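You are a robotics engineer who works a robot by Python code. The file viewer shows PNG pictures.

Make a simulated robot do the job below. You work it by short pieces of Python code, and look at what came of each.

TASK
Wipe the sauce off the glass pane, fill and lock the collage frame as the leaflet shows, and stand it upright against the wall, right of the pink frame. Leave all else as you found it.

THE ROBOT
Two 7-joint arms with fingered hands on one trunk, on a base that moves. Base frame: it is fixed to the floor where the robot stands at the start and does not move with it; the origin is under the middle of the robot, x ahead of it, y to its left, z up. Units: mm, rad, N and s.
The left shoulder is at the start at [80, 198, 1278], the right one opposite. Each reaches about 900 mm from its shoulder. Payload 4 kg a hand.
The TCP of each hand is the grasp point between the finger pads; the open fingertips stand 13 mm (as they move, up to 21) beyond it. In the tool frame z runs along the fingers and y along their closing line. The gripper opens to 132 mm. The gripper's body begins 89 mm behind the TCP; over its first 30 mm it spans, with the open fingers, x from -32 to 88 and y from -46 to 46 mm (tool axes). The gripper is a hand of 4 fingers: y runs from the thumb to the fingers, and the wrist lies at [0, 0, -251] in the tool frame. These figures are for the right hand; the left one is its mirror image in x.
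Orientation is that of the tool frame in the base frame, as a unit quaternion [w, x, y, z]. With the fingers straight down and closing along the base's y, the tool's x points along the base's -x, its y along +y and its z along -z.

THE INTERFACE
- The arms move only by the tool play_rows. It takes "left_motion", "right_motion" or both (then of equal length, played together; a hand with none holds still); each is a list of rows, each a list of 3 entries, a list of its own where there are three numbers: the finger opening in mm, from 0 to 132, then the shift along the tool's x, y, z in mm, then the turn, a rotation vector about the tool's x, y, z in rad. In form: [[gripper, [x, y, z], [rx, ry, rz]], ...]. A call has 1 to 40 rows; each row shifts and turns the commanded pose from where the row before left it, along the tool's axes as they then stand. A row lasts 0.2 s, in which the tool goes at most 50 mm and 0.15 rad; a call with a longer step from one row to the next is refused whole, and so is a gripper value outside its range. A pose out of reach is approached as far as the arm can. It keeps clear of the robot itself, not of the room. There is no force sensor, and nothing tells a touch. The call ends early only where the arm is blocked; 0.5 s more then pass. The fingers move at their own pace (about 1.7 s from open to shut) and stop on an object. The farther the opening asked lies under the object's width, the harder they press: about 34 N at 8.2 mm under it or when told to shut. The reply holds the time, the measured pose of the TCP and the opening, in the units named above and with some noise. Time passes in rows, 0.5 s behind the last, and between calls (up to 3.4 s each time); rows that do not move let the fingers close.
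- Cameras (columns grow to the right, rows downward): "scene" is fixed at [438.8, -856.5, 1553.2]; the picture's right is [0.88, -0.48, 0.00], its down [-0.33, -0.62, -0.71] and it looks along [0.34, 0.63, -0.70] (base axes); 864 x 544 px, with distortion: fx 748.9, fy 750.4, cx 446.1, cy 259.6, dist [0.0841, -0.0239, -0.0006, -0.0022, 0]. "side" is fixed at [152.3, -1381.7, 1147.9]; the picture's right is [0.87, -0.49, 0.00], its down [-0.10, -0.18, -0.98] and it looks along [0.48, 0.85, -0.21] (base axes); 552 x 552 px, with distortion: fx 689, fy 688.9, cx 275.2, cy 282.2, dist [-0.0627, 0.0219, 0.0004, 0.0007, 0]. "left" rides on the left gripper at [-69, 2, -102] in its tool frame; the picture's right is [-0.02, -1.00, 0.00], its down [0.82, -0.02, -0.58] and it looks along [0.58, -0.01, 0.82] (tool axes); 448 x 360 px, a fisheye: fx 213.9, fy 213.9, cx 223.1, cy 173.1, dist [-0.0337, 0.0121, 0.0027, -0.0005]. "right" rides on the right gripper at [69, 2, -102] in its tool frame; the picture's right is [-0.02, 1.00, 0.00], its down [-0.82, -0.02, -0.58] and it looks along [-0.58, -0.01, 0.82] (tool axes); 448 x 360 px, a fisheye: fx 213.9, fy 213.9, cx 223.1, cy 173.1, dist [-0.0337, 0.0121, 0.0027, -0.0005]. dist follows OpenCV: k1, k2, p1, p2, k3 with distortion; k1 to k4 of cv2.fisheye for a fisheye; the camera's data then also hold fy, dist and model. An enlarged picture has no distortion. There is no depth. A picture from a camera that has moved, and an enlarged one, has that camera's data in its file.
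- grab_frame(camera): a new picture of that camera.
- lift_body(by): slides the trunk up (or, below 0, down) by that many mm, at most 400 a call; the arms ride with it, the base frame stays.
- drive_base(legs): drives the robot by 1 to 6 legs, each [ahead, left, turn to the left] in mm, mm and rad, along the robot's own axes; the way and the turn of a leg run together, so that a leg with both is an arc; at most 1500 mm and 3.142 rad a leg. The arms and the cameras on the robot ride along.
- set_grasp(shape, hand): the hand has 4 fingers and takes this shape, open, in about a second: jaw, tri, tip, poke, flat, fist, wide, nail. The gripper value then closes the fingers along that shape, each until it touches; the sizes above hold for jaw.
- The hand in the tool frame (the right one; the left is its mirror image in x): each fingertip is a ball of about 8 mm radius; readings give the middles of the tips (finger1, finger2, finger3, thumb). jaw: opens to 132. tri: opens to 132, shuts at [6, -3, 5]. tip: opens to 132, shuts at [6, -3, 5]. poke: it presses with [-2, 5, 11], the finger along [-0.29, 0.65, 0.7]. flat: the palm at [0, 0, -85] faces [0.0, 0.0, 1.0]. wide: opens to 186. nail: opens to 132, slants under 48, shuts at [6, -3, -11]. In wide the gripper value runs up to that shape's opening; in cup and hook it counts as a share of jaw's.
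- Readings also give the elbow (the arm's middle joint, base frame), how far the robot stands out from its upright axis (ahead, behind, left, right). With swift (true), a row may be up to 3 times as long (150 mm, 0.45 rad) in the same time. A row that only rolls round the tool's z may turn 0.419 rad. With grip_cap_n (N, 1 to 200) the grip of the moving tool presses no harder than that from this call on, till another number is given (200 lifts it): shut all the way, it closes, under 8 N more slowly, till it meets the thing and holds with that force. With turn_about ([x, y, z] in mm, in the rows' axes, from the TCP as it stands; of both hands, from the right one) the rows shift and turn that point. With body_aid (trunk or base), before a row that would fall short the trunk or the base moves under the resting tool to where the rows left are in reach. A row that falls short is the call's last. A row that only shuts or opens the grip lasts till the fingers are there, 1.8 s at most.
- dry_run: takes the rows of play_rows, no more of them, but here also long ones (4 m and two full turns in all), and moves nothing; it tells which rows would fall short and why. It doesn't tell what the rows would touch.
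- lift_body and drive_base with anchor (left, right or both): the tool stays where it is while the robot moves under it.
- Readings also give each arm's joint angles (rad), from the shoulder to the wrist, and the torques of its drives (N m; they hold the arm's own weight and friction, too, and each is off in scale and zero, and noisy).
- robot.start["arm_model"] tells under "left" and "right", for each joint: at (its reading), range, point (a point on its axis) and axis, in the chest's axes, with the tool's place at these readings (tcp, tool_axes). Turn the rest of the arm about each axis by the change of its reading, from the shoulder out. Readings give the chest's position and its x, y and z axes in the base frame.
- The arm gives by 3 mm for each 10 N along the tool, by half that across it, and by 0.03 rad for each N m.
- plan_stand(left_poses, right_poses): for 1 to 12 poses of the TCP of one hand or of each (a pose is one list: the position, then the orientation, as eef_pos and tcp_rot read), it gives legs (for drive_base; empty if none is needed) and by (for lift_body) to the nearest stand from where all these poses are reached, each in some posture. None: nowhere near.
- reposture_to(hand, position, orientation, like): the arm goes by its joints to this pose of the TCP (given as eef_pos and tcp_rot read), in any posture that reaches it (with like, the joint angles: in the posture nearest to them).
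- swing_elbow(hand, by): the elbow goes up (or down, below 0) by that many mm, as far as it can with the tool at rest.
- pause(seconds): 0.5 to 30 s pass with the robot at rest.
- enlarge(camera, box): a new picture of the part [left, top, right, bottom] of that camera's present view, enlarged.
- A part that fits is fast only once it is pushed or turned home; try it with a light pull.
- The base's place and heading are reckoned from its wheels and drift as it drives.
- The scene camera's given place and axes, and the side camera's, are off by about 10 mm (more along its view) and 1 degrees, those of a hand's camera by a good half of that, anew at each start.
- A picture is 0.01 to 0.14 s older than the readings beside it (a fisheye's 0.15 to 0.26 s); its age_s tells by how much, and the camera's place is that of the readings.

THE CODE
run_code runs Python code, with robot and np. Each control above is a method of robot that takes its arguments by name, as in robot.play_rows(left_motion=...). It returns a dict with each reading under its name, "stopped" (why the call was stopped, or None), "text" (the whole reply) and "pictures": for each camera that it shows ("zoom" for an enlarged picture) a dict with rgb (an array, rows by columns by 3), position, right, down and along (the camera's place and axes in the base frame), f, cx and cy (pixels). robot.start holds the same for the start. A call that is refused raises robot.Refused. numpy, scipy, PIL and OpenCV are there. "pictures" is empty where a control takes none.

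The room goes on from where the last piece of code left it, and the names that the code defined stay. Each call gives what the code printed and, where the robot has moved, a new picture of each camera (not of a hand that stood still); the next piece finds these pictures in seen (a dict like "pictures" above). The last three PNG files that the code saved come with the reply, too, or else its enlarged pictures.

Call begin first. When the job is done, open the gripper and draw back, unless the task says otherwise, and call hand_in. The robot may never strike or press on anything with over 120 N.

Request:
begin()

```text
The code runs in /workdir/runs/start0.
time_s: 0.0
left_eef_pos: [392.9, 237.0, 857.6]
left_tcp_rot: [0.001, 0.0, 1.0, -0.001]
left_opening: 131.8
left_shape: jaw
left_fingertips: [[-18.1, 73.6, 5.0], [17.6, 74.1, 4.5], [18.5, -73.9, 5.6], [-18.1, -74.3, 4.3]]
left_joint angles: [0.126, -0.714, 1.33, 1.319, 0.993, -2.512, 2.438]
left_joint torques: [-0.4, 4.24, 10.58, 6.91, -0.01, 0.19, -0.03]
left_elbow: [96.5, 199.3, 1035.4]
right_eef_pos: [364.1, -133.1, 857.5]
right_tcp_rot: [0.0, 0.001, 1.0, 0.0]
right_opening: 131.8
right_shape: jaw
right_fingertips: [[17.9, 74.8, 4.7], [-17.9, 73.7, 4.6], [-18.5, -74.3, 5.6], [17.5, -73.6, 5.0]]
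right_joint angles: [-0.22, -0.597, 0.995, 1.662, 1.847, 2.861, 0.494]
right_joint torques: [-0.51, 5.59, 11.34, 9.06, -0.02, 0.01, 0.1]
right_elbow: [86.8, -197.2, 997.2]
trunk travel left (down, up): [-687.0, 153.0]
robot x, y, heading: [-2.5, -0.5, 0.004]
stands out: [488.0, 275.0, 321.0, 282.0]
chest position: [1.1, 0.1, 1276.9]
chest axes: [[1.0, 0.0, -0.0011], [0.0, 1.0, -0.0002], [0.0011, 0.0002, 1.0]]
at 0 s; pictures: scene, right, left, side
```

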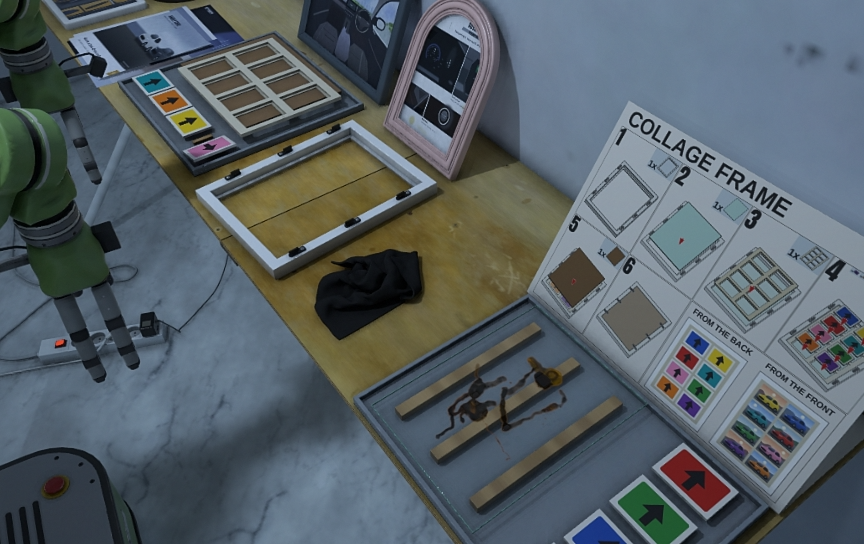

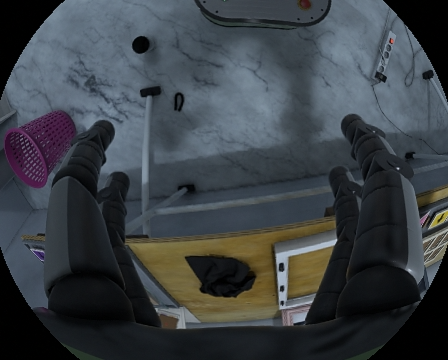

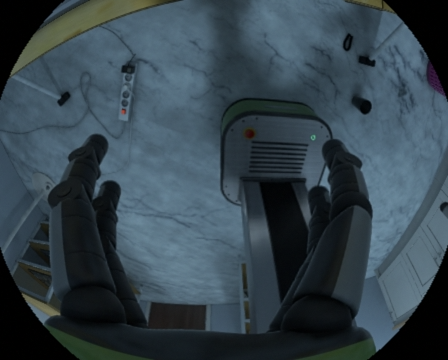

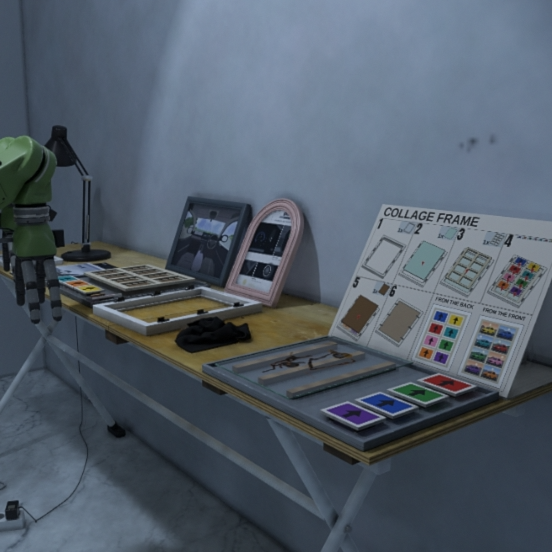

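```python
from PIL import Image
print(robot.start.keys())
print(robot.start['arm_model'])
for k,v in robot.start['pictures'].items(): print(k,{a:b for a,b in v.items() if a!='rgb'})
def sv(r,name,cam='zoom'):
    Image.fromarray(r['pictures'][cam]['rgb']).save(name)
r=robot.enlarge(camera='scene',box=[520,90,864,400]); sv(r,'a.png'); print(r['text'], r['pictures']['zoom']['rgb'].shape)
r=robot.enlarge(camera='scene',box=[630,280,864,510]); sv(r,'b.png')
r=robot.enlarge(camera='side',box=[320,190,552,410]); sv(r,'c.png')
```

```text
dict_keys(['stopped', 'text', 'time_s', 'left_eef_pos', 'left_tcp_rot', 'left_opening', 'left_shape', 'left_fingertips', 'left_joint angles', 'left_joint torques', 'left_elbow', 'right_eef_pos', 'right_tcp_rot', 'right_opening', 'right_shape', 'right_fingertips', 'right_joint angles', 'right_joint torques', 'right_elbow', 'trunk travel left (down, up)', 'robot x, y, heading', 'stands out', 'chest position', 'chest axes', 'pictures', 'arm_model'])
{'left': {'at': [0.12636, -0.71454, 1.33046, 1.31929, 0.99327, -2.51205, 2.43753], 'range': [[-1.8675, 1.8675], [-1.15192, 2.16421], [-0.45379, 1.65806], [0.03491, 2.56563], [-2.86234, 2.86234], [-2.86234, 2.86234], [-3.00197, 3.00197]], 'point': [[78.5, 197.3, 100.3], [78.7, 197.3, 0.3], [-30.4, 183.5, -126.7], [95.1, 199.4, -242.9], [198.4, 212.5, -241.6], [390.6, 237.0, -167.5], [390.7, 237.0, -237.5]], 'axis': [[-0.0011, -0.0002, 1.0], [0.126, -0.992, 0.0], [0.126, -0.992, 0.0], [0.126, -0.992, 0.0], [-0.9265, -0.1177, -0.3573], [-0.661, -0.5605, 0.4989], [-0.0014, -0.0007, 1.0]], 'slides': [False, False, False, False, False, False, False], 'tcp': [391.0, 237.1, -418.9], 'tool_axes': [[-1.0, 0.0005, -0.0014], [0.0005, 1.0, 0.0006], [0.0014, 0.0007, -1.0]]}, 'right': {'at': [-0.21921, -0.5962, 0.99554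, 1.66103, 1.84673, 2.8599, 0.49463], 'range': [[-1.8675, 1.8675], [-1.15192, 2.16421], [-0.45379, 1.65806], [0.03491, 2.56563], [-2.86234, 2.86234], [-2.86234, 2.86234], [-3.00197, 3.00197]], 'point': [[78.5, -197.7, 100.2], [78.7, -197.7, 0.2], [-13.2, -218.2, -138.9], [83.1, -196.8, -279.5], [183.7, -174.4, -265.2], [362.3, -134.6, -167.5], [362.4, -134.6, -237.5]], 'axis': [[0.0011, 0.0002, -1.0], [0.2174, -0.9761, 0.0001], [0.2174, -0.9761, 0.0001], [0.2174, -0.9761, 0.0001], [0.8609, 0.1918, 0.4713], [0.7626, 0.4115, -0.4991], [0.0014, -0.0001, -1.0]], 'slides': [False, False, False, False, False, False, False], 'tcp': [362.7, -134.6, -418.8], 'tool_axes': [[-1.0, -0.0006, -0.0014], [-0.0006, 1.0, -0.0001], [0.0014, -0.0001, -1.0]]}}
scene {'position': array([ 438.8, -856.5, 1553.2]), 'right': array([ 0.8787, -0.4774,  0.    ]), 'down': array([-0.3346, -0.6158, -0.7134]), 'along': array([ 0.3406,  0.6268, -0.7008]), 'f': 748.9, 'cx': 446.1, 'cy': 259.6, 'fy': 750.4, 'dist': array([ 0.0841, -0.0239, -0.0006, -0.0022,  0.    ]), 'model': 'radial', 'age_s': 0.035}
right {'position': array([ 295. , -132.3,  961.1]), 'right': array([ 2.460e-02,  9.997e-01, -2.000e-04]), 'down': array([ 0.817 , -0.0199,  0.5763]), 'along': array([ 0.5761, -0.0143, -0.8172]), 'f': 213.9, 'cx': 223.1, 'cy': 173.1, 'fy': 213.9, 'dist': array([-0.0337,  0.0121,  0.0027, -0.0005]), 'model': 'fisheye', 'age_s': 0.212}
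left {'position': array([462.9, 239.6, 959.1]), 'right': array([ 2.500e-02, -9.997e-01, -2.000e-04]), 'down': array([-0.8157, -0.0206,  0.5782]), 'along': array([-0.578 , -0.0144, -0.8159]), 'f': 213.9, 'cx': 223.1, 'cy': 173.1, 'fy': 213.9, 'dist': array([-0.0337,  0.0121,  0.0027, -0.0005]), 'model': 'fisheye', 'age_s': 0.209}
side {'position': array([  152.3, -1381.7,  1147.9]), 'right': array([ 0.8734, -0.4869,  0.    ]), 'down': array([-0.1005, -0.1803, -0.9785]), 'along': array([ 0.4764,  0.8546, -0.2064]), 'f': 689.0, 'cx': 275.2, 'cy': 282.2, 'fy': 688.9, 'dist': array([-0.0627,  0.0219,  0.0004,  0.0007,  0.    ]), 'model': 'radial', 'age_s': 0.038}
1.77 times; it has an f, cx and cy of its own (544, 864, 3)
at 0 s; pictures: a.png, b.png, c.png
```

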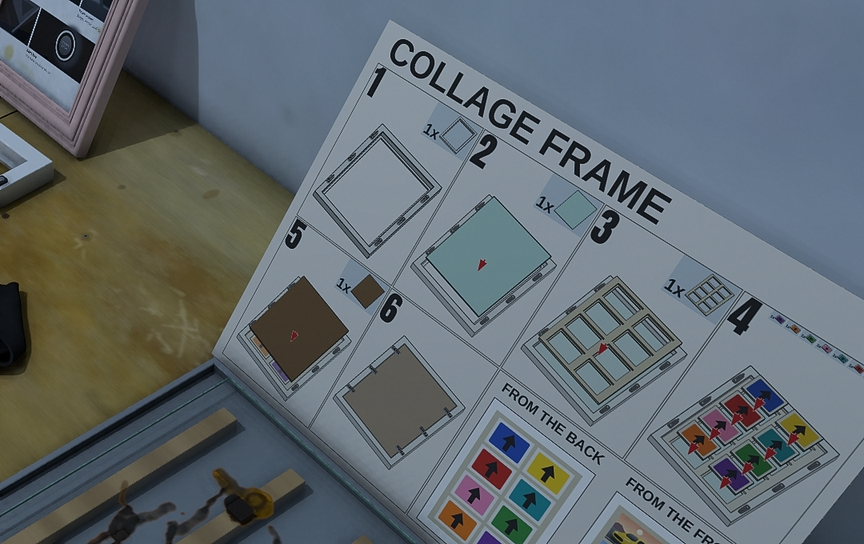

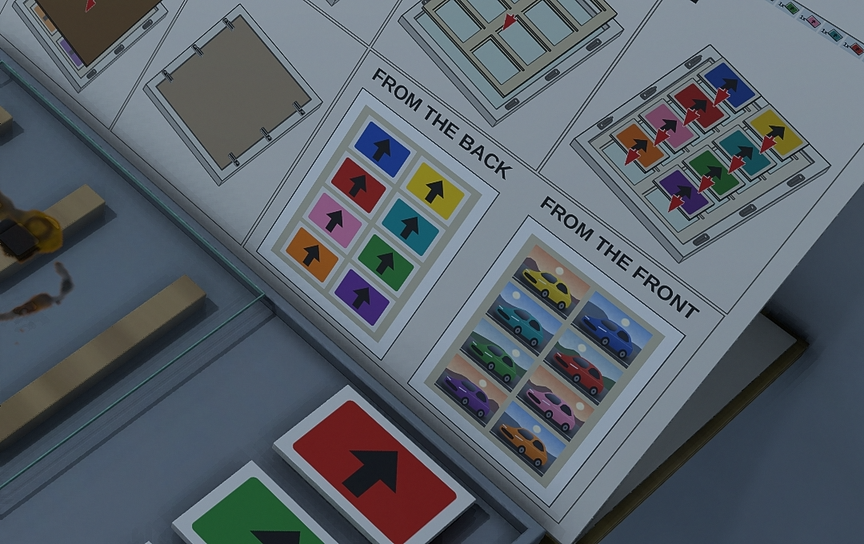

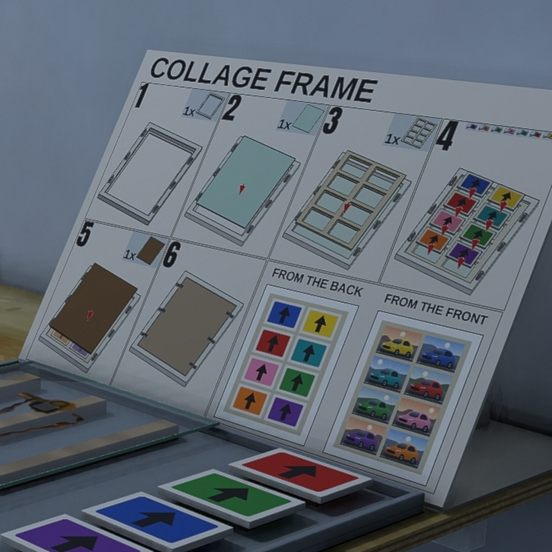

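```python
r=robot.enlarge(camera='scene',box=[100,20,380,190]); sv(r,'a.png')
r=robot.enlarge(camera='scene',box=[180,110,460,290]); sv(r,'b.png')
r=robot.enlarge(camera='scene',box=[340,290,700,544]); sv(r,'c.png')
```

```text
at 0 s; pictures: a.png, b.png, c.png
```

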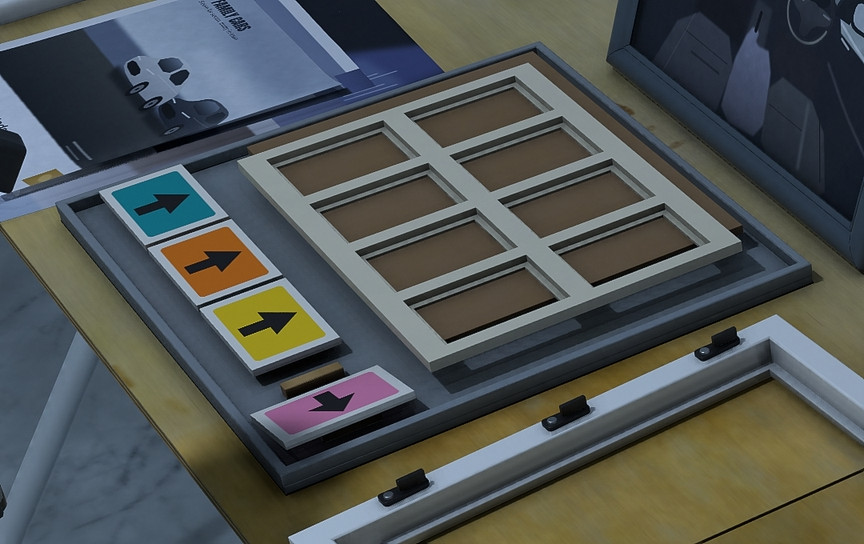

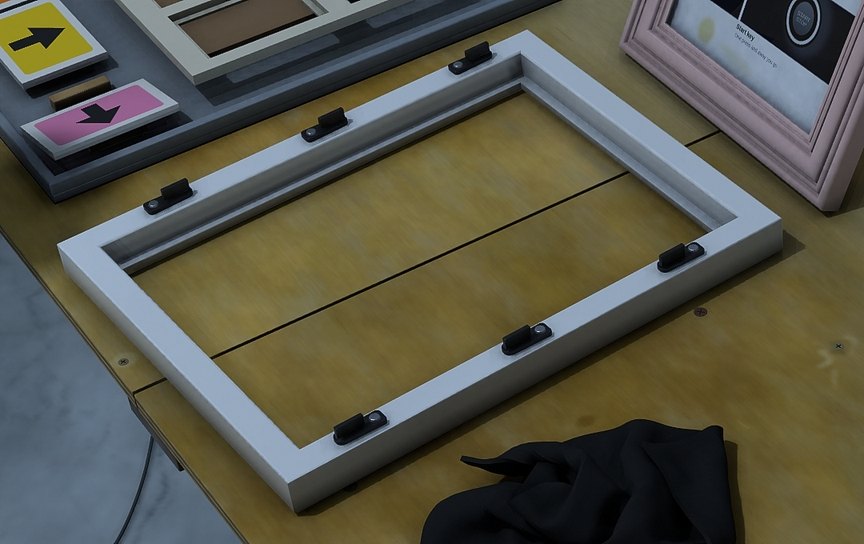

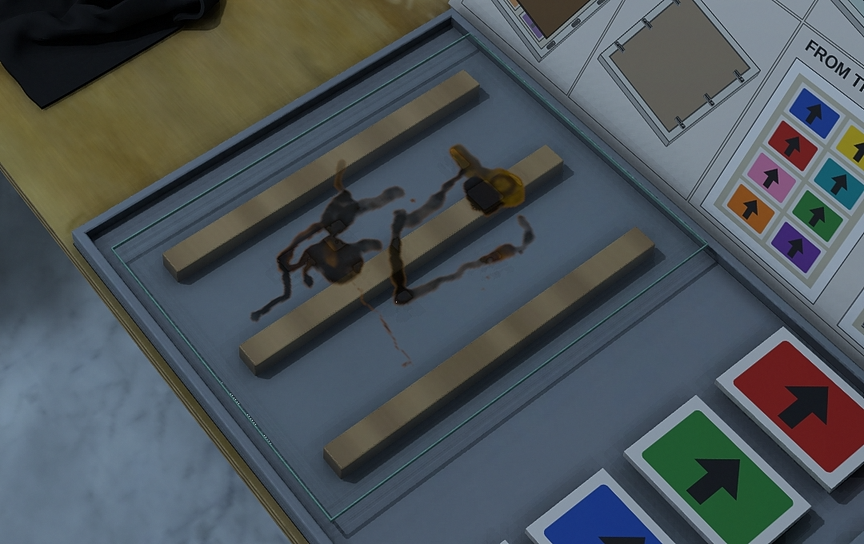

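```python
r=robot.enlarge(camera='side',box=[40,220,200,340]); sv(r,'a.png')
r=robot.enlarge(camera='side',box=[130,180,330,370]); sv(r,'b.png')
r=robot.enlarge(camera='side',box=[190,310,510,480]); sv(r,'c.png')
```

```text
at 0 s; pictures: a.png, b.png, c.png
```

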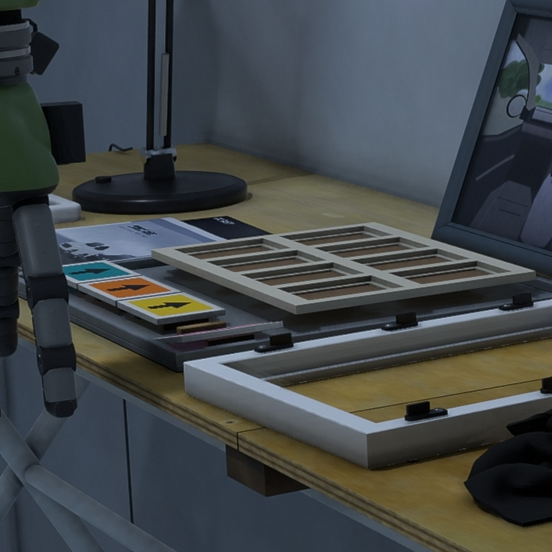

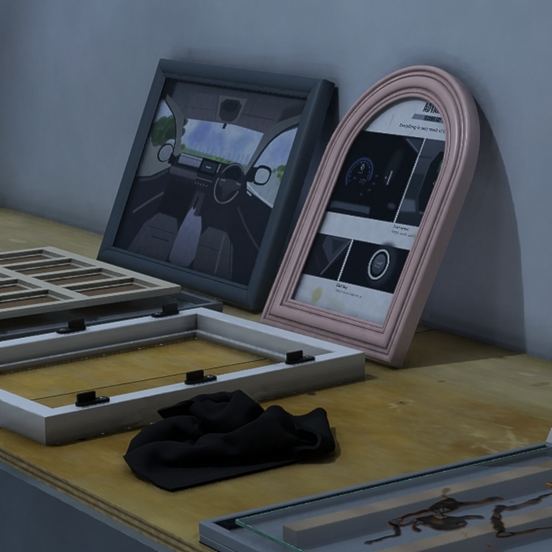

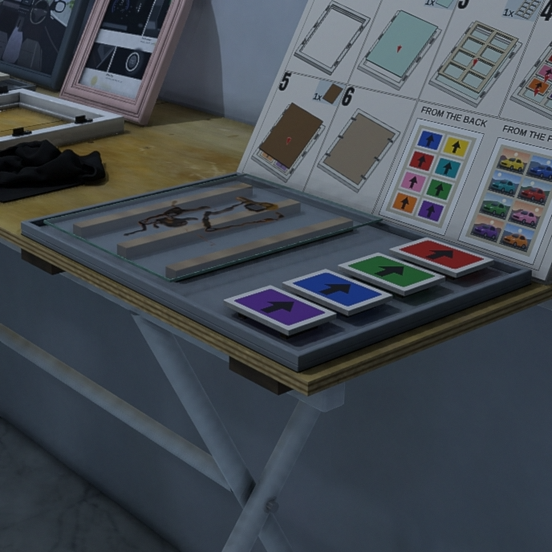

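```python
import cv2
from scipy.spatial.transform import Rotation as Rot
np.set_printoptions(precision=1,suppress=True,linewidth=150)
def Kof(p): return np.array([[p['f'],0,p['cx']],[0,p.get('fy',p['f']),p['cy']],[0,0,1.]])
def Rof(p): return np.array([p['right'],p['down'],p['along']]).T
def ray(p,uv):
    uv=np.array(uv,float).reshape(-1,1,2)
    m=p.get('model')
    if m=='fisheye': n=cv2.fisheye.undistortPoints(uv,Kof(p),np.array(p['dist'],float))
    elif m=='radial': n=cv2.undistortPoints(uv,Kof(p),np.array(p['dist'],float))
    else: n=cv2.undistortPoints(uv,Kof(p),None)
    n=n.reshape(-1,2); d=np.c_[n,np.ones(len(n))]@Rof(p).T
    d/=np.linalg.norm(d,axis=1)[:,None]
    return d if len(d)>1 else d[0]
def onz(p,uv,z):
    d=ray(p,uv); o=np.array(p['position'])
    return o+d*((z-o[2])/d[...,2:3])
def proj(p,X):
    X=np.array(X,float).reshape(-1,3); c=(X-p['position'])@Rof(p)
    m=p.get('model')
    if m=='fisheye':
        r=np.hypot(c[:,0],c[:,1]); th=np.arctan2(r,c[:,2]); k=p['dist']
        td=th*(1+k[0]*th**2+k[1]*th**4+k[2]*th**6+k[3]*th**8); s=td/np.maximum(r,1e-9)
        return np.c_[p['f']*c[:,0]*s+p['cx'],p['fy']*c[:,1]*s+p['cy']]
    u,_=cv2.projectPoints(c,np.zeros(3),np.zeros(3),Kof(p),np.array(p['dist'],float) if m=='radial' else None)
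    return u.reshape(-1,2)
def tri(*obs):
    A=np.zeros((3,3));b=np.zeros(3);L=[]
    for p,uv in obs:
        d=ray(p,uv);M=np.eye(3)-np.outer(d,d);A+=M;b+=M@p['position'];L.append((M,p['position']))
    X=np.linalg.solve(A,b)
    return X,[round(float(np.linalg.norm(M@(X-o))),1) for M,o in L]
def zoom(cam,box,name=None):
    r=robot.enlarge(camera=cam,box=list(map(float,box))); p=r['pictures']['zoom']
    if name: Image.fromarray(p['rgb']).save(name)
    return p
S0=robot.start['pictures']['scene']; D0=robot.start['pictures']['side']
sa=zoom('scene',[100,20,380,190]); sb=zoom('scene',[180,110,460,290]); sc=zoom('scene',[340,290,700,544])
da=zoom('side',[40,220,200,340]); db=zoom('side',[130,180,330,370]); dc=zoom('side',[190,310,510,480])
print({a:b for a,b in sa.items() if a!='rgb'})
print('frame near right top',tri((sb,(289,484)),(da,(367,434))))
print('frame near right bot',tri((sb,(298,513)),(da,(369,469))))
print('frame near left top',tri((sb,(57,246)),(da,(184,362))))
print('frame far right top',tri((sb,(782,217)),(db,(365,353))))
print('frame far left top',tri((sb,(527,30)),(db,(204,309))))
print('mat near right',tri((sa,(430,364)),(da,(296,307))))
print('mat far right',tri((sa,(742,239)),(da,(535,271))))
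print('mat near left',tri((sa,(237,160)),(da,(152,250))))
print('mat far left',tri((sa,(528,63)),(da,(375,223))))
print('pink frame br',tri((sb,(828,212)),(db,(395,368))))
print('tray corner',tri((sc,(73,233)),(dc,(21,223))))
print('pane nr',tri((sc,(333,520)),(dc,(170,281))))
print('red',tri((sc,(783,327)),(dc,(427,237))),tri((sc,(716,380)),(dc,(389,250))))
```

```text
{'position': array([ 438.8, -856.5, 1553.2]), 'right': array([ 0.9, -0.5,  0. ]), 'down': array([-0.3, -0.6, -0.7]), 'along': array([ 0.3,  0.6, -0.7]), 'f': 2361.0, 'cx': 1069.7, 'cy': 752.4, 'age_s': 0.035}
frame near right top (array([588.2, -49.4, 764.3]), [0.0, 0.0])
frame near right bot (array([589.5, -47.4, 741.5]), [0.2, 0.2])
frame near left top (array([538. , 184.6, 765. ]), [0.1, 0.1])
frame far right top (array([898.4,  21.1, 762.5]), [0.3, 0.3])
frame far left top (array([848.3, 256.6, 761.9]), [1.4, 1.4])
mat near right (array([650.3, 294.6, 770. ]), [0.1, 0.1])
mat far right (array([856.7, 330.1, 770.3]), [0.2, 0.2])
mat near left (array([611. , 568.6, 770.1]), [0.2, 0.2])
mat far left (array([815.8, 601.1, 769.5]), [0.4, 0.4])
pink frame br (array([936.1,  36.1, 741.2]), [0.4, 0.4])
tray corner (array([ 603.3, -306.6,  754. ]), [0.1, 0.1])
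pane nr (array([ 647.6, -536.1,  761.2]), [0.1, 0.1])
red (array([ 924.8, -558.8,  761.3]), [0.3, 0.3]) (array([ 871. , -566.2,  759.8]), [0.0, 0.0])
at 0 s; pictures: 014_zoom.png, 015_zoom.png, 016_zoom.png
```

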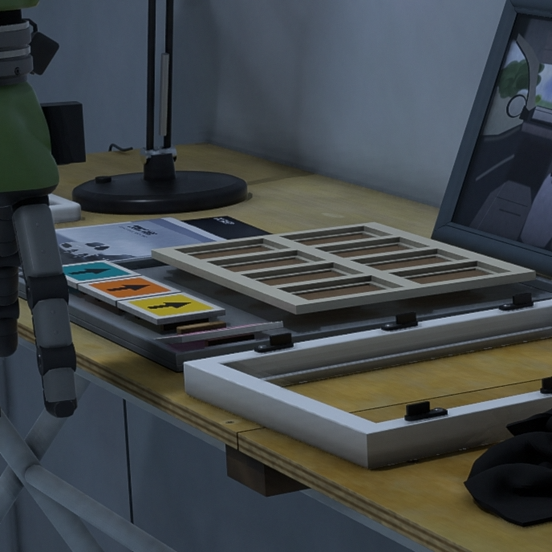

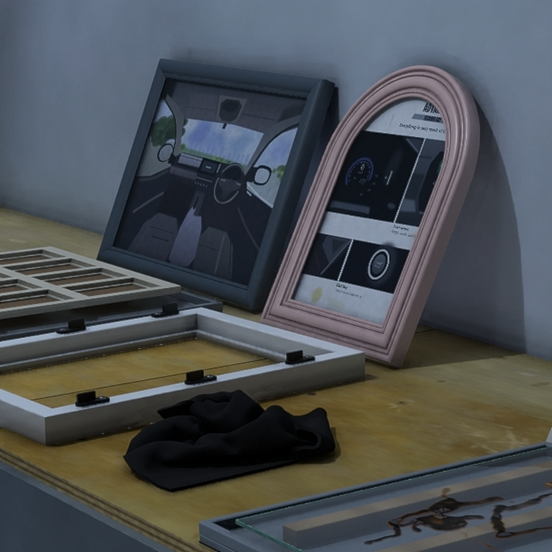

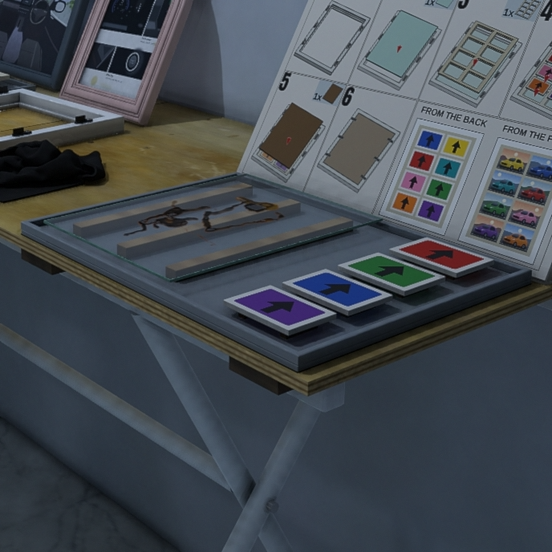

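```python
def ortho(p,z,x0,x1,y0,y1,s=1.0,grid=50,name=None):
    # picture up = +x, left = +y
    H=int((x1-x0)*s);W=int((y1-y0)*s)
    xs=x1-(np.arange(H)+.5)/s; ys=y1-(np.arange(W)+.5)/s
    X,Y=np.meshgrid(xs,ys,indexing='ij')
    P=np.c_[X.ravel(),Y.ravel(),np.full(X.size,z)]
    c=(P-p['position'])@Rof(p)
    if p.get('model')=='radial':
        x=c[:,0]/c[:,2];y=c[:,1]/c[:,2];r2=x*x+y*y;k=p['dist'];f=1+k[0]*r2+k[1]*r2*r2+k[4]*r2**3
        xd=x*f+2*k[2]*x*y+k[3]*(r2+2*x*x);yd=y*f+k[2]*(r2+2*y*y)+2*k[3]*x*y
        uv=np.c_[p['f']*xd+p['cx'],p['fy']*yd+p['cy']]; uv[r2>1]=-10
    elif p.get('model')=='fisheye': uv=proj(p,P)
    else:
        uv=np.c_[p['f']*c[:,0]/c[:,2]+p['cx'],p.get('fy',p['f'])*c[:,1]/c[:,2]+p['cy']]; uv[c[:,2]<0]=-10
    uv=uv.reshape(H,W,2).astype(np.float32)
    im=cv2.remap(p['rgb'],uv[...,0],uv[...,1],cv2.INTER_CUBIC)
    im=(255*(im/255.)**0.7).astype(np.uint8)
    if grid:
        for x in np.arange(np.ceil(x0/grid)*grid,x1,grid):
            v=int((x1-x)*s);cv2.line(im,(0,v),(8,v),(255,255,0),1);cv2.putText(im,str(int(x)),(10,v+4),0,0.35,(255,255,0),1)
            for y in np.arange(np.ceil(y0/grid)*grid,y1,grid):
                cv2.circle(im,(int((y1-y)*s),v),1,(255,0,0),-1)
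        for y in np.arange(np.ceil(y0/grid)*grid,y1,grid):
            u=int((y1-y)*s);cv2.line(im,(u,0),(u,8),(255,255,0),1);cv2.putText(im,str(int(y)),(u-12,20),0,0.35,(255,255,0),1)
    if name: Image.fromarray(im).save(name)
    return im
ortho(S0,755,430,1150,-800,850,0.85,100,'a.png')
zoom('scene',[170,120,260,180],'b.png')
zoom('side',[70,280,150,320],'c.png');
```

```text
at 0 s; pictures: a.png, b.png, c.png
```

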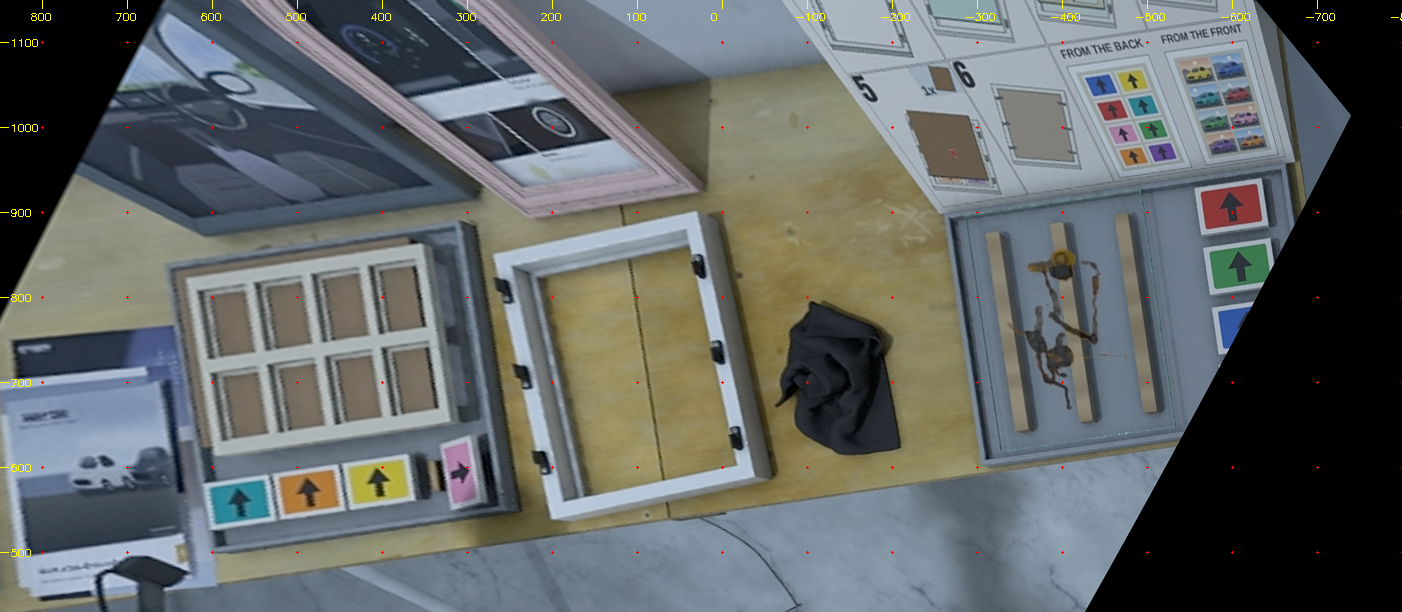

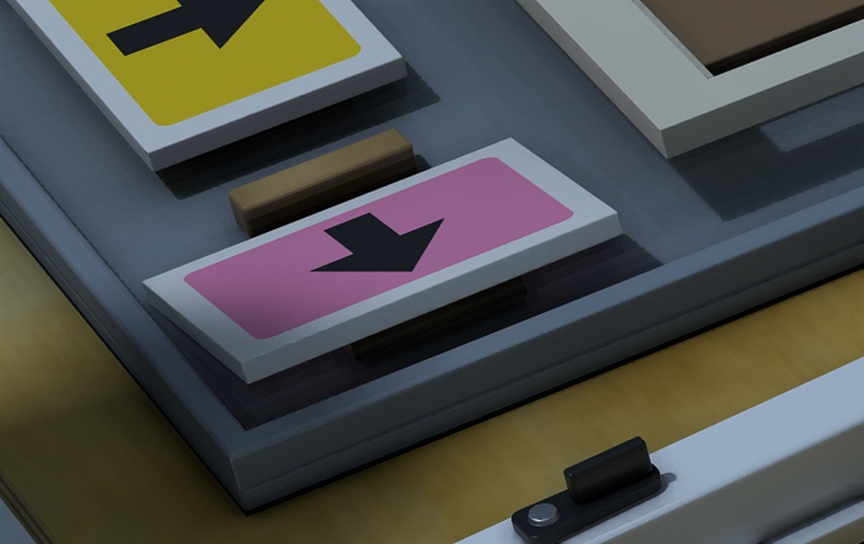

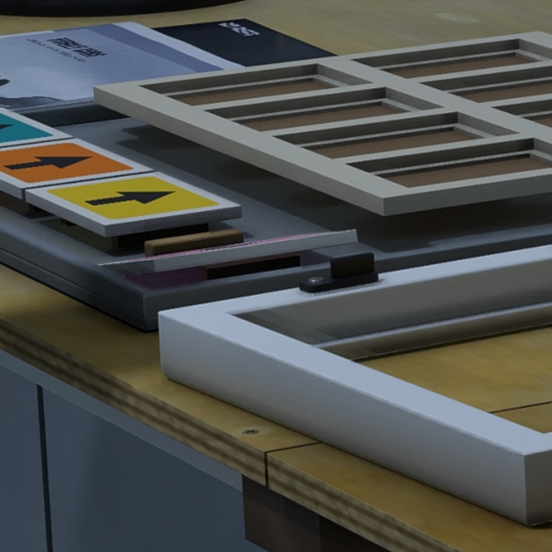

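```python
R0=robot.start['pictures']['right']; L0=robot.start['pictures']['left']
a=ortho(R0,0,-400,1300,-1300,900,0.45,200,'a.png')
b=ortho(L0,0,-800,900,-1000,1200,0.45,200,'b.png')
c=ortho(S0,0,-100,1500,-500,1700,0.45,200,'c.png')
```

```text
at 0 s; pictures: a.png, b.png, c.png
```

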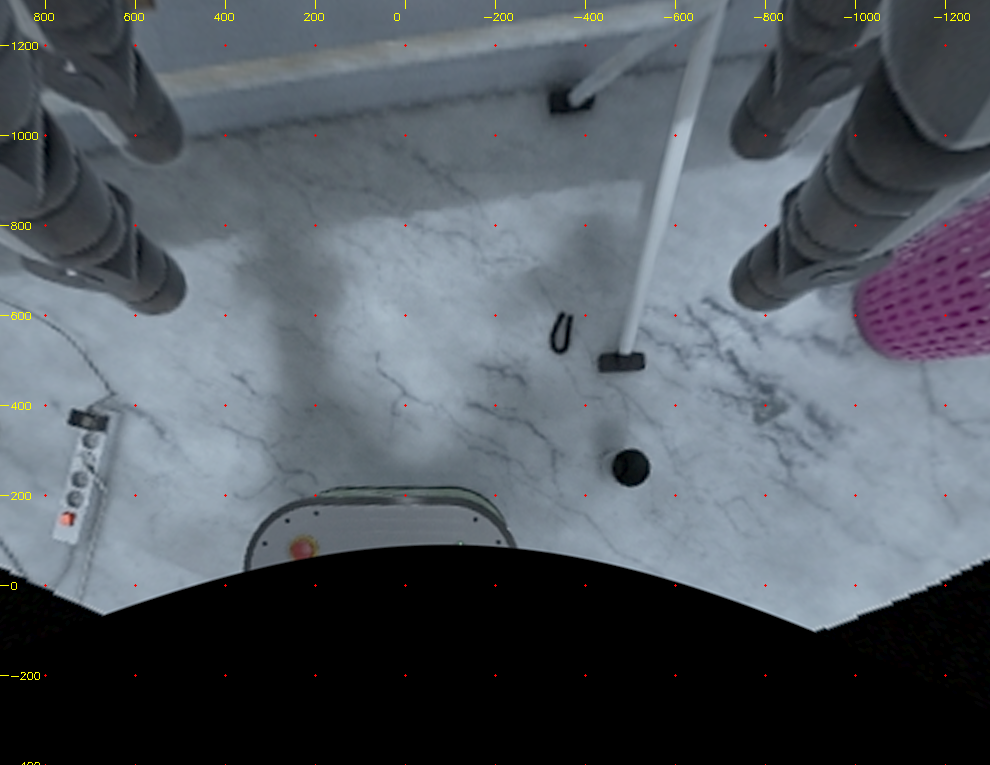

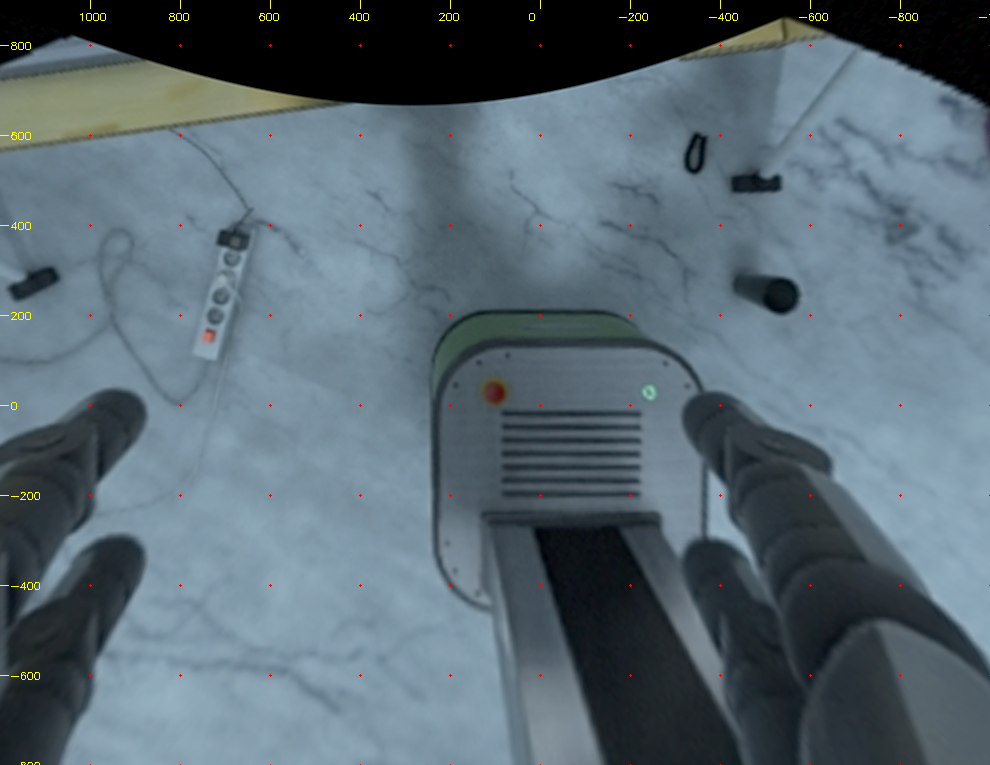

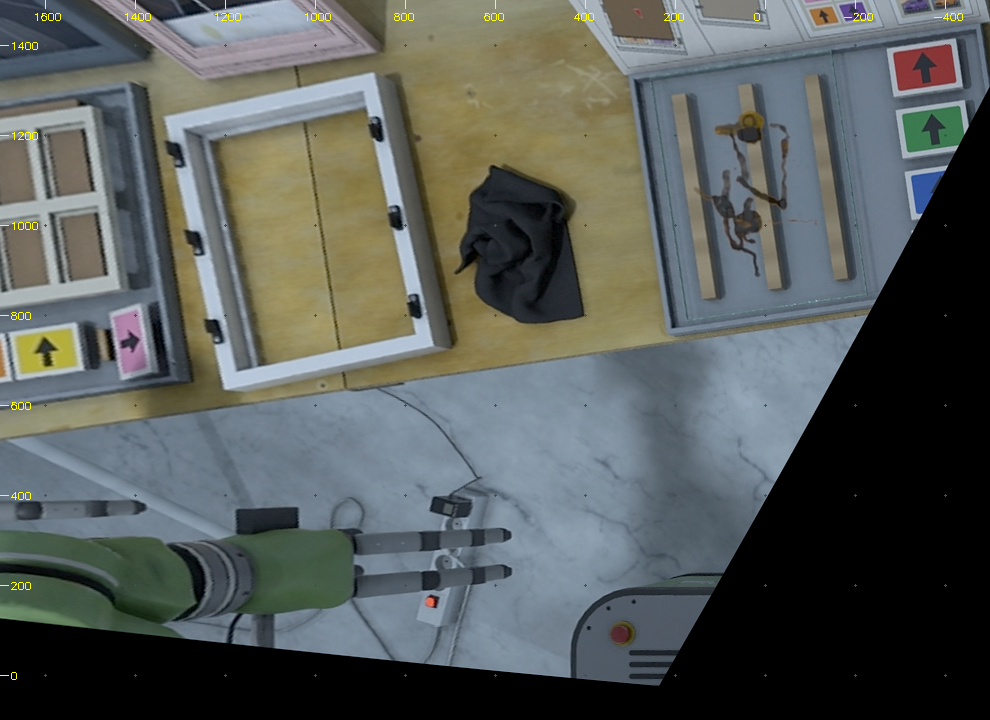

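```python
from scipy.optimize import least_squares
ST=dict(robot.start)
def upd(r):
    for k,v in r.items():
        if k not in('pictures',): ST[k]=v
    if r.get('stopped'): print('STOPPED:',r['stopped'])
    return r
def q2R(q): return Rot.from_quat([q[1],q[2],q[3],q[0]]).as_matrix()
def R2q(R):
    q=Rot.from_matrix(R).as_quat(); return [float(q[3]),float(q[0]),float(q[1]),float(q[2])]
def pose(h): return np.array(ST[h+'_eef_pos'],float),q2R(ST[h+'_tcp_rot'])
def Rz(a): return Rot.from_rotvec([0,0,np.radians(a)]).as_matrix()
def Ry(a): return Rot.from_rotvec([0,np.radians(a),0]).as_matrix()
def Rx(a): return Rot.from_rotvec([np.radians(a),0,0]).as_matrix()
def Rd(h,yaw=0,pitch=0,roll=0):
    # yaw: heading the hand camera looks to; pitch>0: fingers lean toward that heading; roll>0: fingers lean to the left of it
    B=np.diag([-1.,1,-1]) if h=='right' else np.diag([1.,-1,-1])
    return Rz(yaw)@Ry(-pitch)@Rx(roll)@B
GR={'left':132.,'right':132.}
def mkrows(p0,R0,wps,g0,step=40,astep=0.13,n=None):
    rows=[];p,R=p0,R0
    for i,(p1,R1,g) in enumerate(wps):
        p1=np.array(p1,float); rv=Rot.from_matrix(R.T@R1).as_rotvec()
        m=n[i] if n is not None else max(1,int(np.ceil(max(np.linalg.norm(p1-p)/step,np.linalg.norm(rv)/astep))))
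        d=(p1-p)/m
        for j in range(m):
            rows.append([float(g),[float(x) for x in R.T@d],[float(x) for x in rv/m]])
            R=R@Rot.from_rotvec(rv/m).as_matrix()
        p=p1
    return rows
def play(L=None,R=None,**kw):
    n=len(L if L is not None else R); r=None
    for i in range(0,n,40):
        a={}
        if L is not None: a['left_motion']=L[i:i+40]
        if R is not None: a['right_motion']=R[i:i+40]
        r=upd(robot.play_rows(**a,**kw))
        if r['stopped']: print(r['text']); break
    if L is not None: GR['left']=L[-1][0]
    if R is not None: GR['right']=R[-1][0]
    return r
def path(h,wps,step=40,astep=0.13,dry=False,**kw):
    p0,R0=pose(h); W=[];R=R0;g=GR[h]
    for w in wps:
        if len(w)>1 and w[1] is not None: R=w[1]
        if len(w)>2 and w[2] is not None: g=w[2]
        W.append((w[0],R,g))
    rows=mkrows(p0,R0,W,g,step,astep)
    if dry: 
        print(robot.dry_run(**{h+'_motion':rows[:40]})['text']); return
    r=play(**{'L' if h=='left' else 'R':rows},**kw)
    p,R1=pose(h); e=Rot.from_matrix(R1@R.T).as_rotvec()
    print(h,'at',p,'err',p-np.array(W[-1][0]),'rot',np.degrees(e),'open',ST[h+'_opening'])
    return r
def go(h,p,R=None,g=None,**kw): return path(h,[(p,R,g)],**kw)
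AM=robot.start['arm_model']
def fk(h,q):
    m=AM[h];R=np.eye(3);t=np.zeros(3);pts=[]
    for i in range(7):
        a=np.array(m['axis'][i]);a=a/np.linalg.norm(a);c=np.array(m['point'][i])
        pts.append(R@c+t)
        Ri=Rot.from_rotvec(a*(q[i]-m['at'][i])).as_matrix()
        t=R@(c-Ri@c)+t;R=R@Ri
    return R@np.array(m['tcp'])+t,R@np.array(m['tool_axes']).T,np.array(pts)
def chest(): return np.array(ST['chest position']),np.array(ST['chest axes']).T
def ik(h,p,R,q0=None,ch=None,tries=1):
    cp,cR=ch if ch is not None else chest()
    pl=cR.T@(np.array(p)-cp);Rl=cR.T@R;rg=np.array(AM[h]['range'])
    q0=np.array(ST[h+'_joint angles'] if q0 is None else q0); out=[]
    for k in range(tries):
        s=np.clip(q0,rg[:,0]+.01,rg[:,1]-.01) if k==0 else np.random.uniform(rg[:,0],rg[:,1])
        def f(q):
            a,b,_=fk(h,q); return np.r_[a-pl,200*Rot.from_matrix(b@Rl.T).as_rotvec(),0.3*(q-s)]
        o=least_squares(f,s,bounds=(rg[:,0],rg[:,1]),max_nfev=60)
        out.append((float(np.linalg.norm(o.fun[:6])),o.x))
    return out if tries>1 else out[0]
for h in('left','right'):
    a,b,pts=fk(h,ST[h+'_joint angles']); cp,cR=chest(); print(cR@a+cp,pose(h)[0])
path('right',[((400,-150,1000),),((560,-120,980),Rd('right',8))],dry=True)
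path('left',[((400,240,1000),Rd('left',-100)),((560,300,980),Rd('left',8))],dry=True)
path('left',[((400,240,1000),Rd('left',100)),((560,300,980),Rd('left',8))],dry=True)
```

```text
[391.7 237.1 857.4] [392.9 237.  857.6]
[ 362.8 -134.2  857.6] [ 364.1 -133.1  857.5]
right hand would fall short: row 3, 4 (row 3: joint 3, 6 at its end (1 is at the shoulder); short by 26.0 mm and 0.0 rad; another posture of the arm reaches the last pose; with body_aid the robot looks for a place from which the rows are in reach)
right fingertips at the last pose, as now bent (base frame): [[531.0, -50.0, 976.0], [567.0, -45.0, 976.0], [588.0, -192.0, 976.0], [552.0, -197.0, 976.0]]
left hand would fall short: row 4, 5, 6, 7, 8, 9, 10, 11, 13, 14, 15, 16, 17, 18, 19, 20, 21, 22, 23, 24, 25, 26 (row 4: the arm would meet the robot's body; short by 13.0 mm and 0.122 rad; another posture of the arm reaches the last pose; with body_aid the robot looks for a place from which the rows are in reach)
left fingertips at the last pose, as now bent (base frame): [[552.0, 224.0, 975.0], [587.0, 229.0, 975.0], [567.0, 376.0, 976.0], [531.0, 371.0, 976.0]]
left hand would fall short: row 4, 5, 6, 7, 8, 9, 10, 11, 12, 13, 14, 15, 16, 17, 18, 19, 20, 21, 22, 23, 24 (row 4: the arm would meet the robot's body; short by 3.0 mm and 0.035 rad; another posture of the arm reaches the last pose; with body_aid the robot looks for a place from which the rows are in reach)
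left fingertips at the last pose, as now bent (base frame): [[552.0, 224.0, 975.0], [587.0, 229.0, 975.0], [567.0, 376.0, 976.0], [531.0, 371.0, 976.0]]
at 0 s; pictures: scene, side
```

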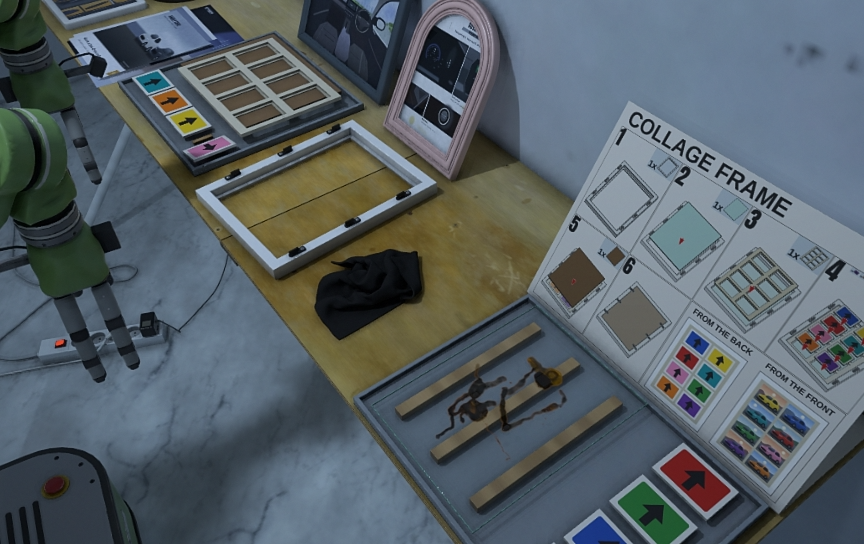

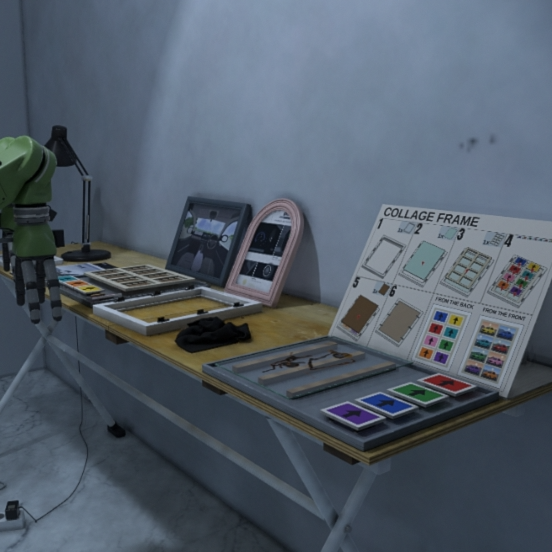

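```python
np.set_printoptions(precision=2,suppress=True,linewidth=150)
for z in (770,870,950):
    print('z',z)
    for x in (300,400,500,600,680):
        s=''
        for y in (-500,-350,-200,-50,100):
            e,q=ik('right',(x,y,z),Rd('right',0)); s+=' %5.0f'%e
        print(x,s)
path('left',[((480,300,880),),((480,300,880),Rd('left',-95)),((500,300,900),Rd('left',8))],dry=True,astep=0.14)
path('left',[((480,300,880),),((480,300,880),Rd('left',95)),((500,300,900),Rd('left',8))],dry=True,astep=0.14)
path('right',[((500,-150,900),Rd('right',8))],dry=True)
```

```text
z 770
300      0     0     0     0     0
400      0     0     0     0     0
500      0     0     0     0     0
600      5     0     0     0     3
680     48    15     4    14    47
z 870
300      0     0     0     0     0
400      0     0     0     0     0
500      0     0     0     0     0
600      0     0     0     0     0
680     27     0     0     0    26
z 950
300      0     7    18     7     0
400      0     1     7     2     0
500      0     0     0     0     0
600      0     0     0     0     0
680     18     0     0     0    17
left hand would fall short: row 11, 12, 13, 14, 15, 16, 17, 18, 19, 20, 21, 22, 23, 24, 25, 26, 27 (row 11: joint 3, 7 at its end (1 is at the shoulder); short by 1.0 mm and 0.122 rad; another posture of the arm reaches the last pose; with body_aid the robot looks for a place from which the rows are in reach)
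left fingertips at the last pose, as now bent (base frame): [[491.0, 224.0, 895.0], [527.0, 229.0, 895.0], [506.0, 376.0, 896.0], [471.0, 371.0, 896.0]]
every row is in reach
left fingertips at the last pose, as now bent (base frame): [[491.0, 224.0, 896.0], [527.0, 229.0, 895.0], [506.0, 376.0, 896.0], [471.0, 371.0, 896.0]]
every row is in reach
right fingertips at the last pose, as now bent (base frame): [[471.0, -80.0, 896.0], [507.0, -75.0, 896.0], [528.0, -222.0, 896.0], [492.0, -227.0, 896.0]]
at 0 s; pictures: scene, side
```

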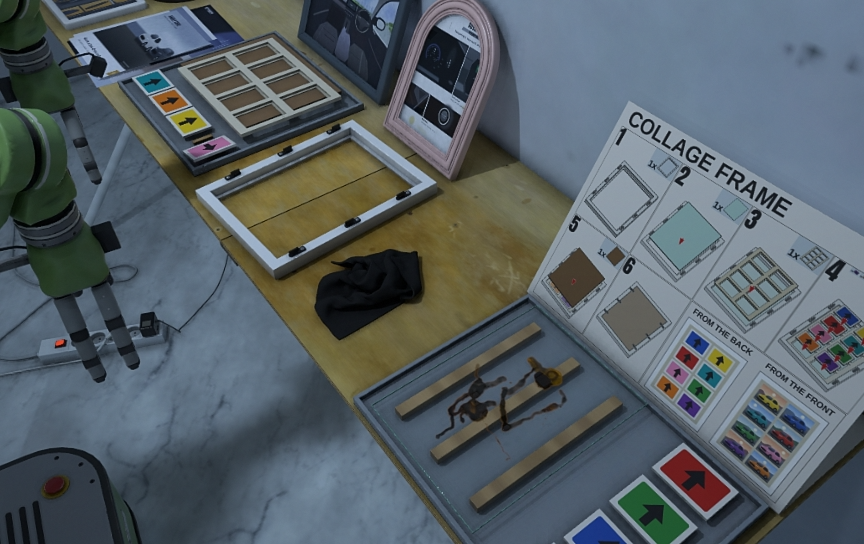

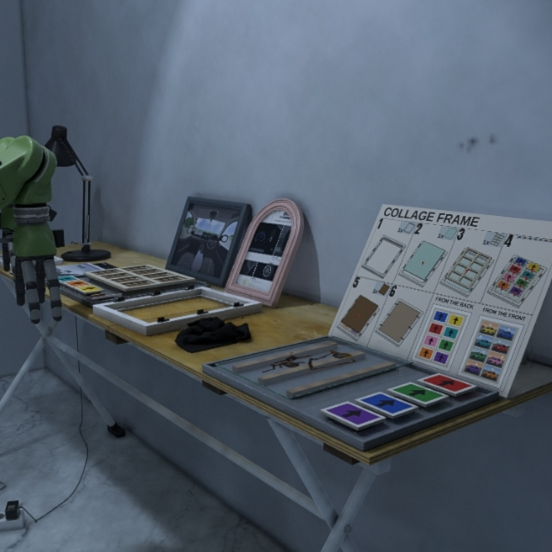

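```python
path('left',[((480,300,880),),((480,300,880),Rd('left',95)),((590,380,890),Rd('left',8))],astep=0.14)
r=go('right',(600,-20,890),Rd('right',8))
print(r['text'])
```

```text
left at [589.7 381.2 890. ] err [-0.3  1.2  0. ] rot [ 0.32  0.37 -0.2 ] open 131.8
right at [598.4 -20.7 890.3] err [-1.6 -0.7  0.3] rot [ 0.01 -0.11 -0.09] open 131.8
time_s: 8.0
left_eef_pos: [589.5, 382.3, 889.5]
left_tcp_rot: [-0.002, 0.998, 0.069, -0.003]
left_opening: 131.8
left_shape: jaw
left_fingertips: [[-18.1, 73.6, 5.0], [17.6, 74.1, 4.5], [18.5, -73.9, 5.6], [-18.1, -74.3, 4.3]]
left_joint angles: [0.344, 0.529, 0.398, 1.002, 0.977, -2.499, -0.792]
left_joint torques: [-0.46, 15.45, 11.66, 6.99, 0.04, 0.0, 0.03]
left_elbow: [308.5, 276.4, 1068.6]
right_eef_pos: [598.4, -20.7, 890.3]
right_tcp_rot: [0.001, -0.069, 0.998, 0.0]
right_opening: 131.8
right_shape: jaw
right_fingertips: [[17.9, 74.8, 4.7], [-17.9, 73.7, 4.6], [-18.5, -74.3, 5.6], [17.5, -73.6, 5.0]]
right_joint angles: [-0.328, 0.466, 0.621, 0.775, 2.26, 2.36, 0.88]
right_joint torques: [-0.18, 19.84, 15.13, 10.0, -0.04, 0.09, 0.05]
right_elbow: [309.1, -121.3, 1091.2]
right joints allow a turn about the tool's z of: [2.269, -4.014]
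trunk travel left (down, up): [-687.0, 153.0]
robot x, y, heading: [-2.5, -0.5, 0.004]
stands out: [657.0, 275.0, 468.0, 282.0]
chest position: [5.0, 1.9, 1286.5]
chest axes: [[1.0, 0.0, -0.0036], [0.0, 1.0, -0.0013], [0.0036, 0.0013, 1.0]]
at 8 s; pictures: scene, right, left, side
```

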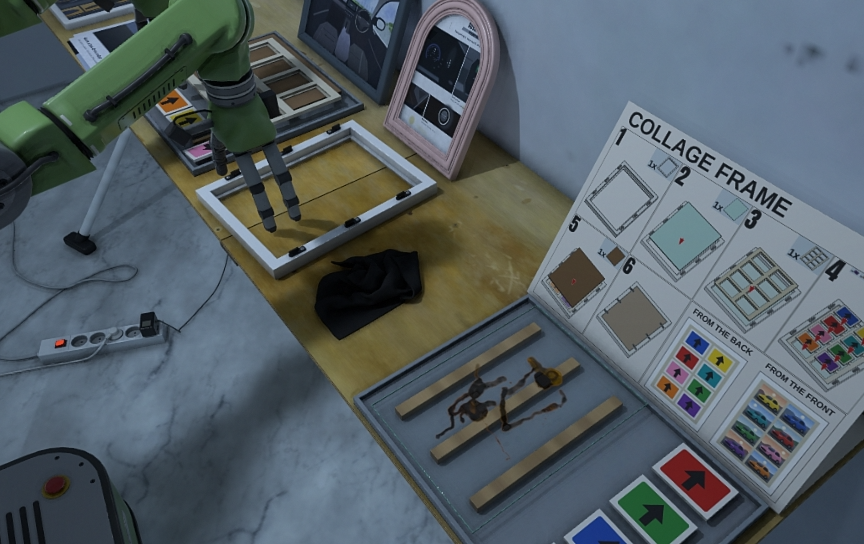

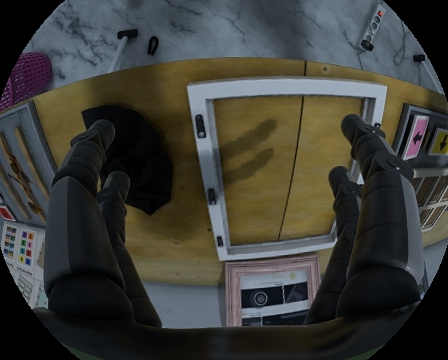

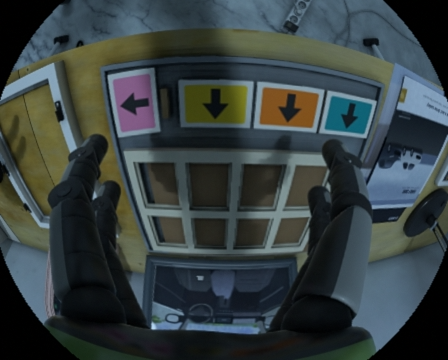

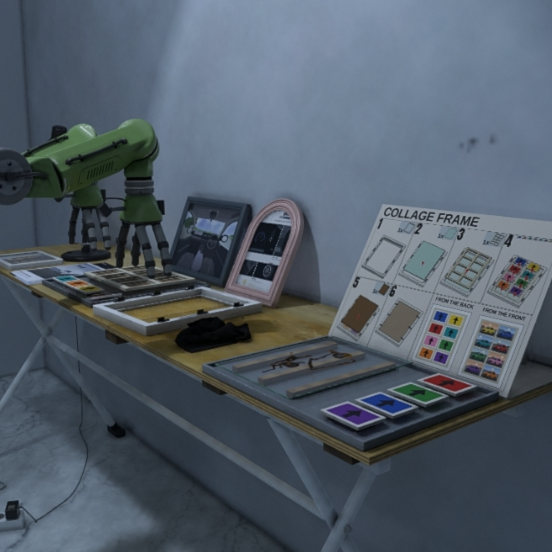

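```python
def br(im,g=0.7): return (255*(im/255.)**g).astype(np.uint8)
def flip(p):
    q=dict(p); H,W=p['rgb'].shape[:2]
    q['rgb']=np.ascontiguousarray(p['rgb'][::-1,::-1]); q['right']=-np.array(p['right']); q['down']=-np.array(p['down']); q['cx']=W-1-p['cx']; q['cy']=H-1-p['cy']; return q
def zoom(cam,box,name=None,g=0.7):
    r=robot.enlarge(camera=cam,box=list(map(float,box))); p=r['pictures']['zoom']
    if cam in('left','right'): p=flip(p)
    p['cam']=cam
    if name: Image.fromarray(br(p['rgb'],g)).save(name)
    return p
l1=zoom('left',[100,50,340,270],'a.png'); print({a:b for a,b in l1.items() if a!='rgb'},l1['rgb'].shape)
l2=zoom('left',[100,55,200,145],'b.png')
r1=zoom('right',[170,60,400,280],'c.png');print({a:b for a,b in r1.items() if a!='rgb'},r1['rgb'].shape)
```

```text
{'position': array([522.7, 370.1, 992.1]), 'right': array([ 0.16, -0.99, -0.  ]), 'down': array([-0.81, -0.13, -0.57]), 'along': array([ 0.57,  0.1 , -0.82]), 'f': 301.0, 'cx': 215.5, 'cy': 192.9, 'age_s': 0.238, 'cam': 'left'} (448, 448, 3)
{'position': array([529.9, -29.6, 992.8]), 'right': array([ 0.11, -0.99,  0.  ]), 'down': array([-0.81, -0.09, -0.58]), 'along': array([ 0.58,  0.06, -0.81]), 'f': 276.3, 'cx': 365.6, 'cy': 214.7, 'age_s': 0.241, 'cam': 'right'} (448, 448, 3)
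at 8 s; pictures: a.png, b.png, c.png
```

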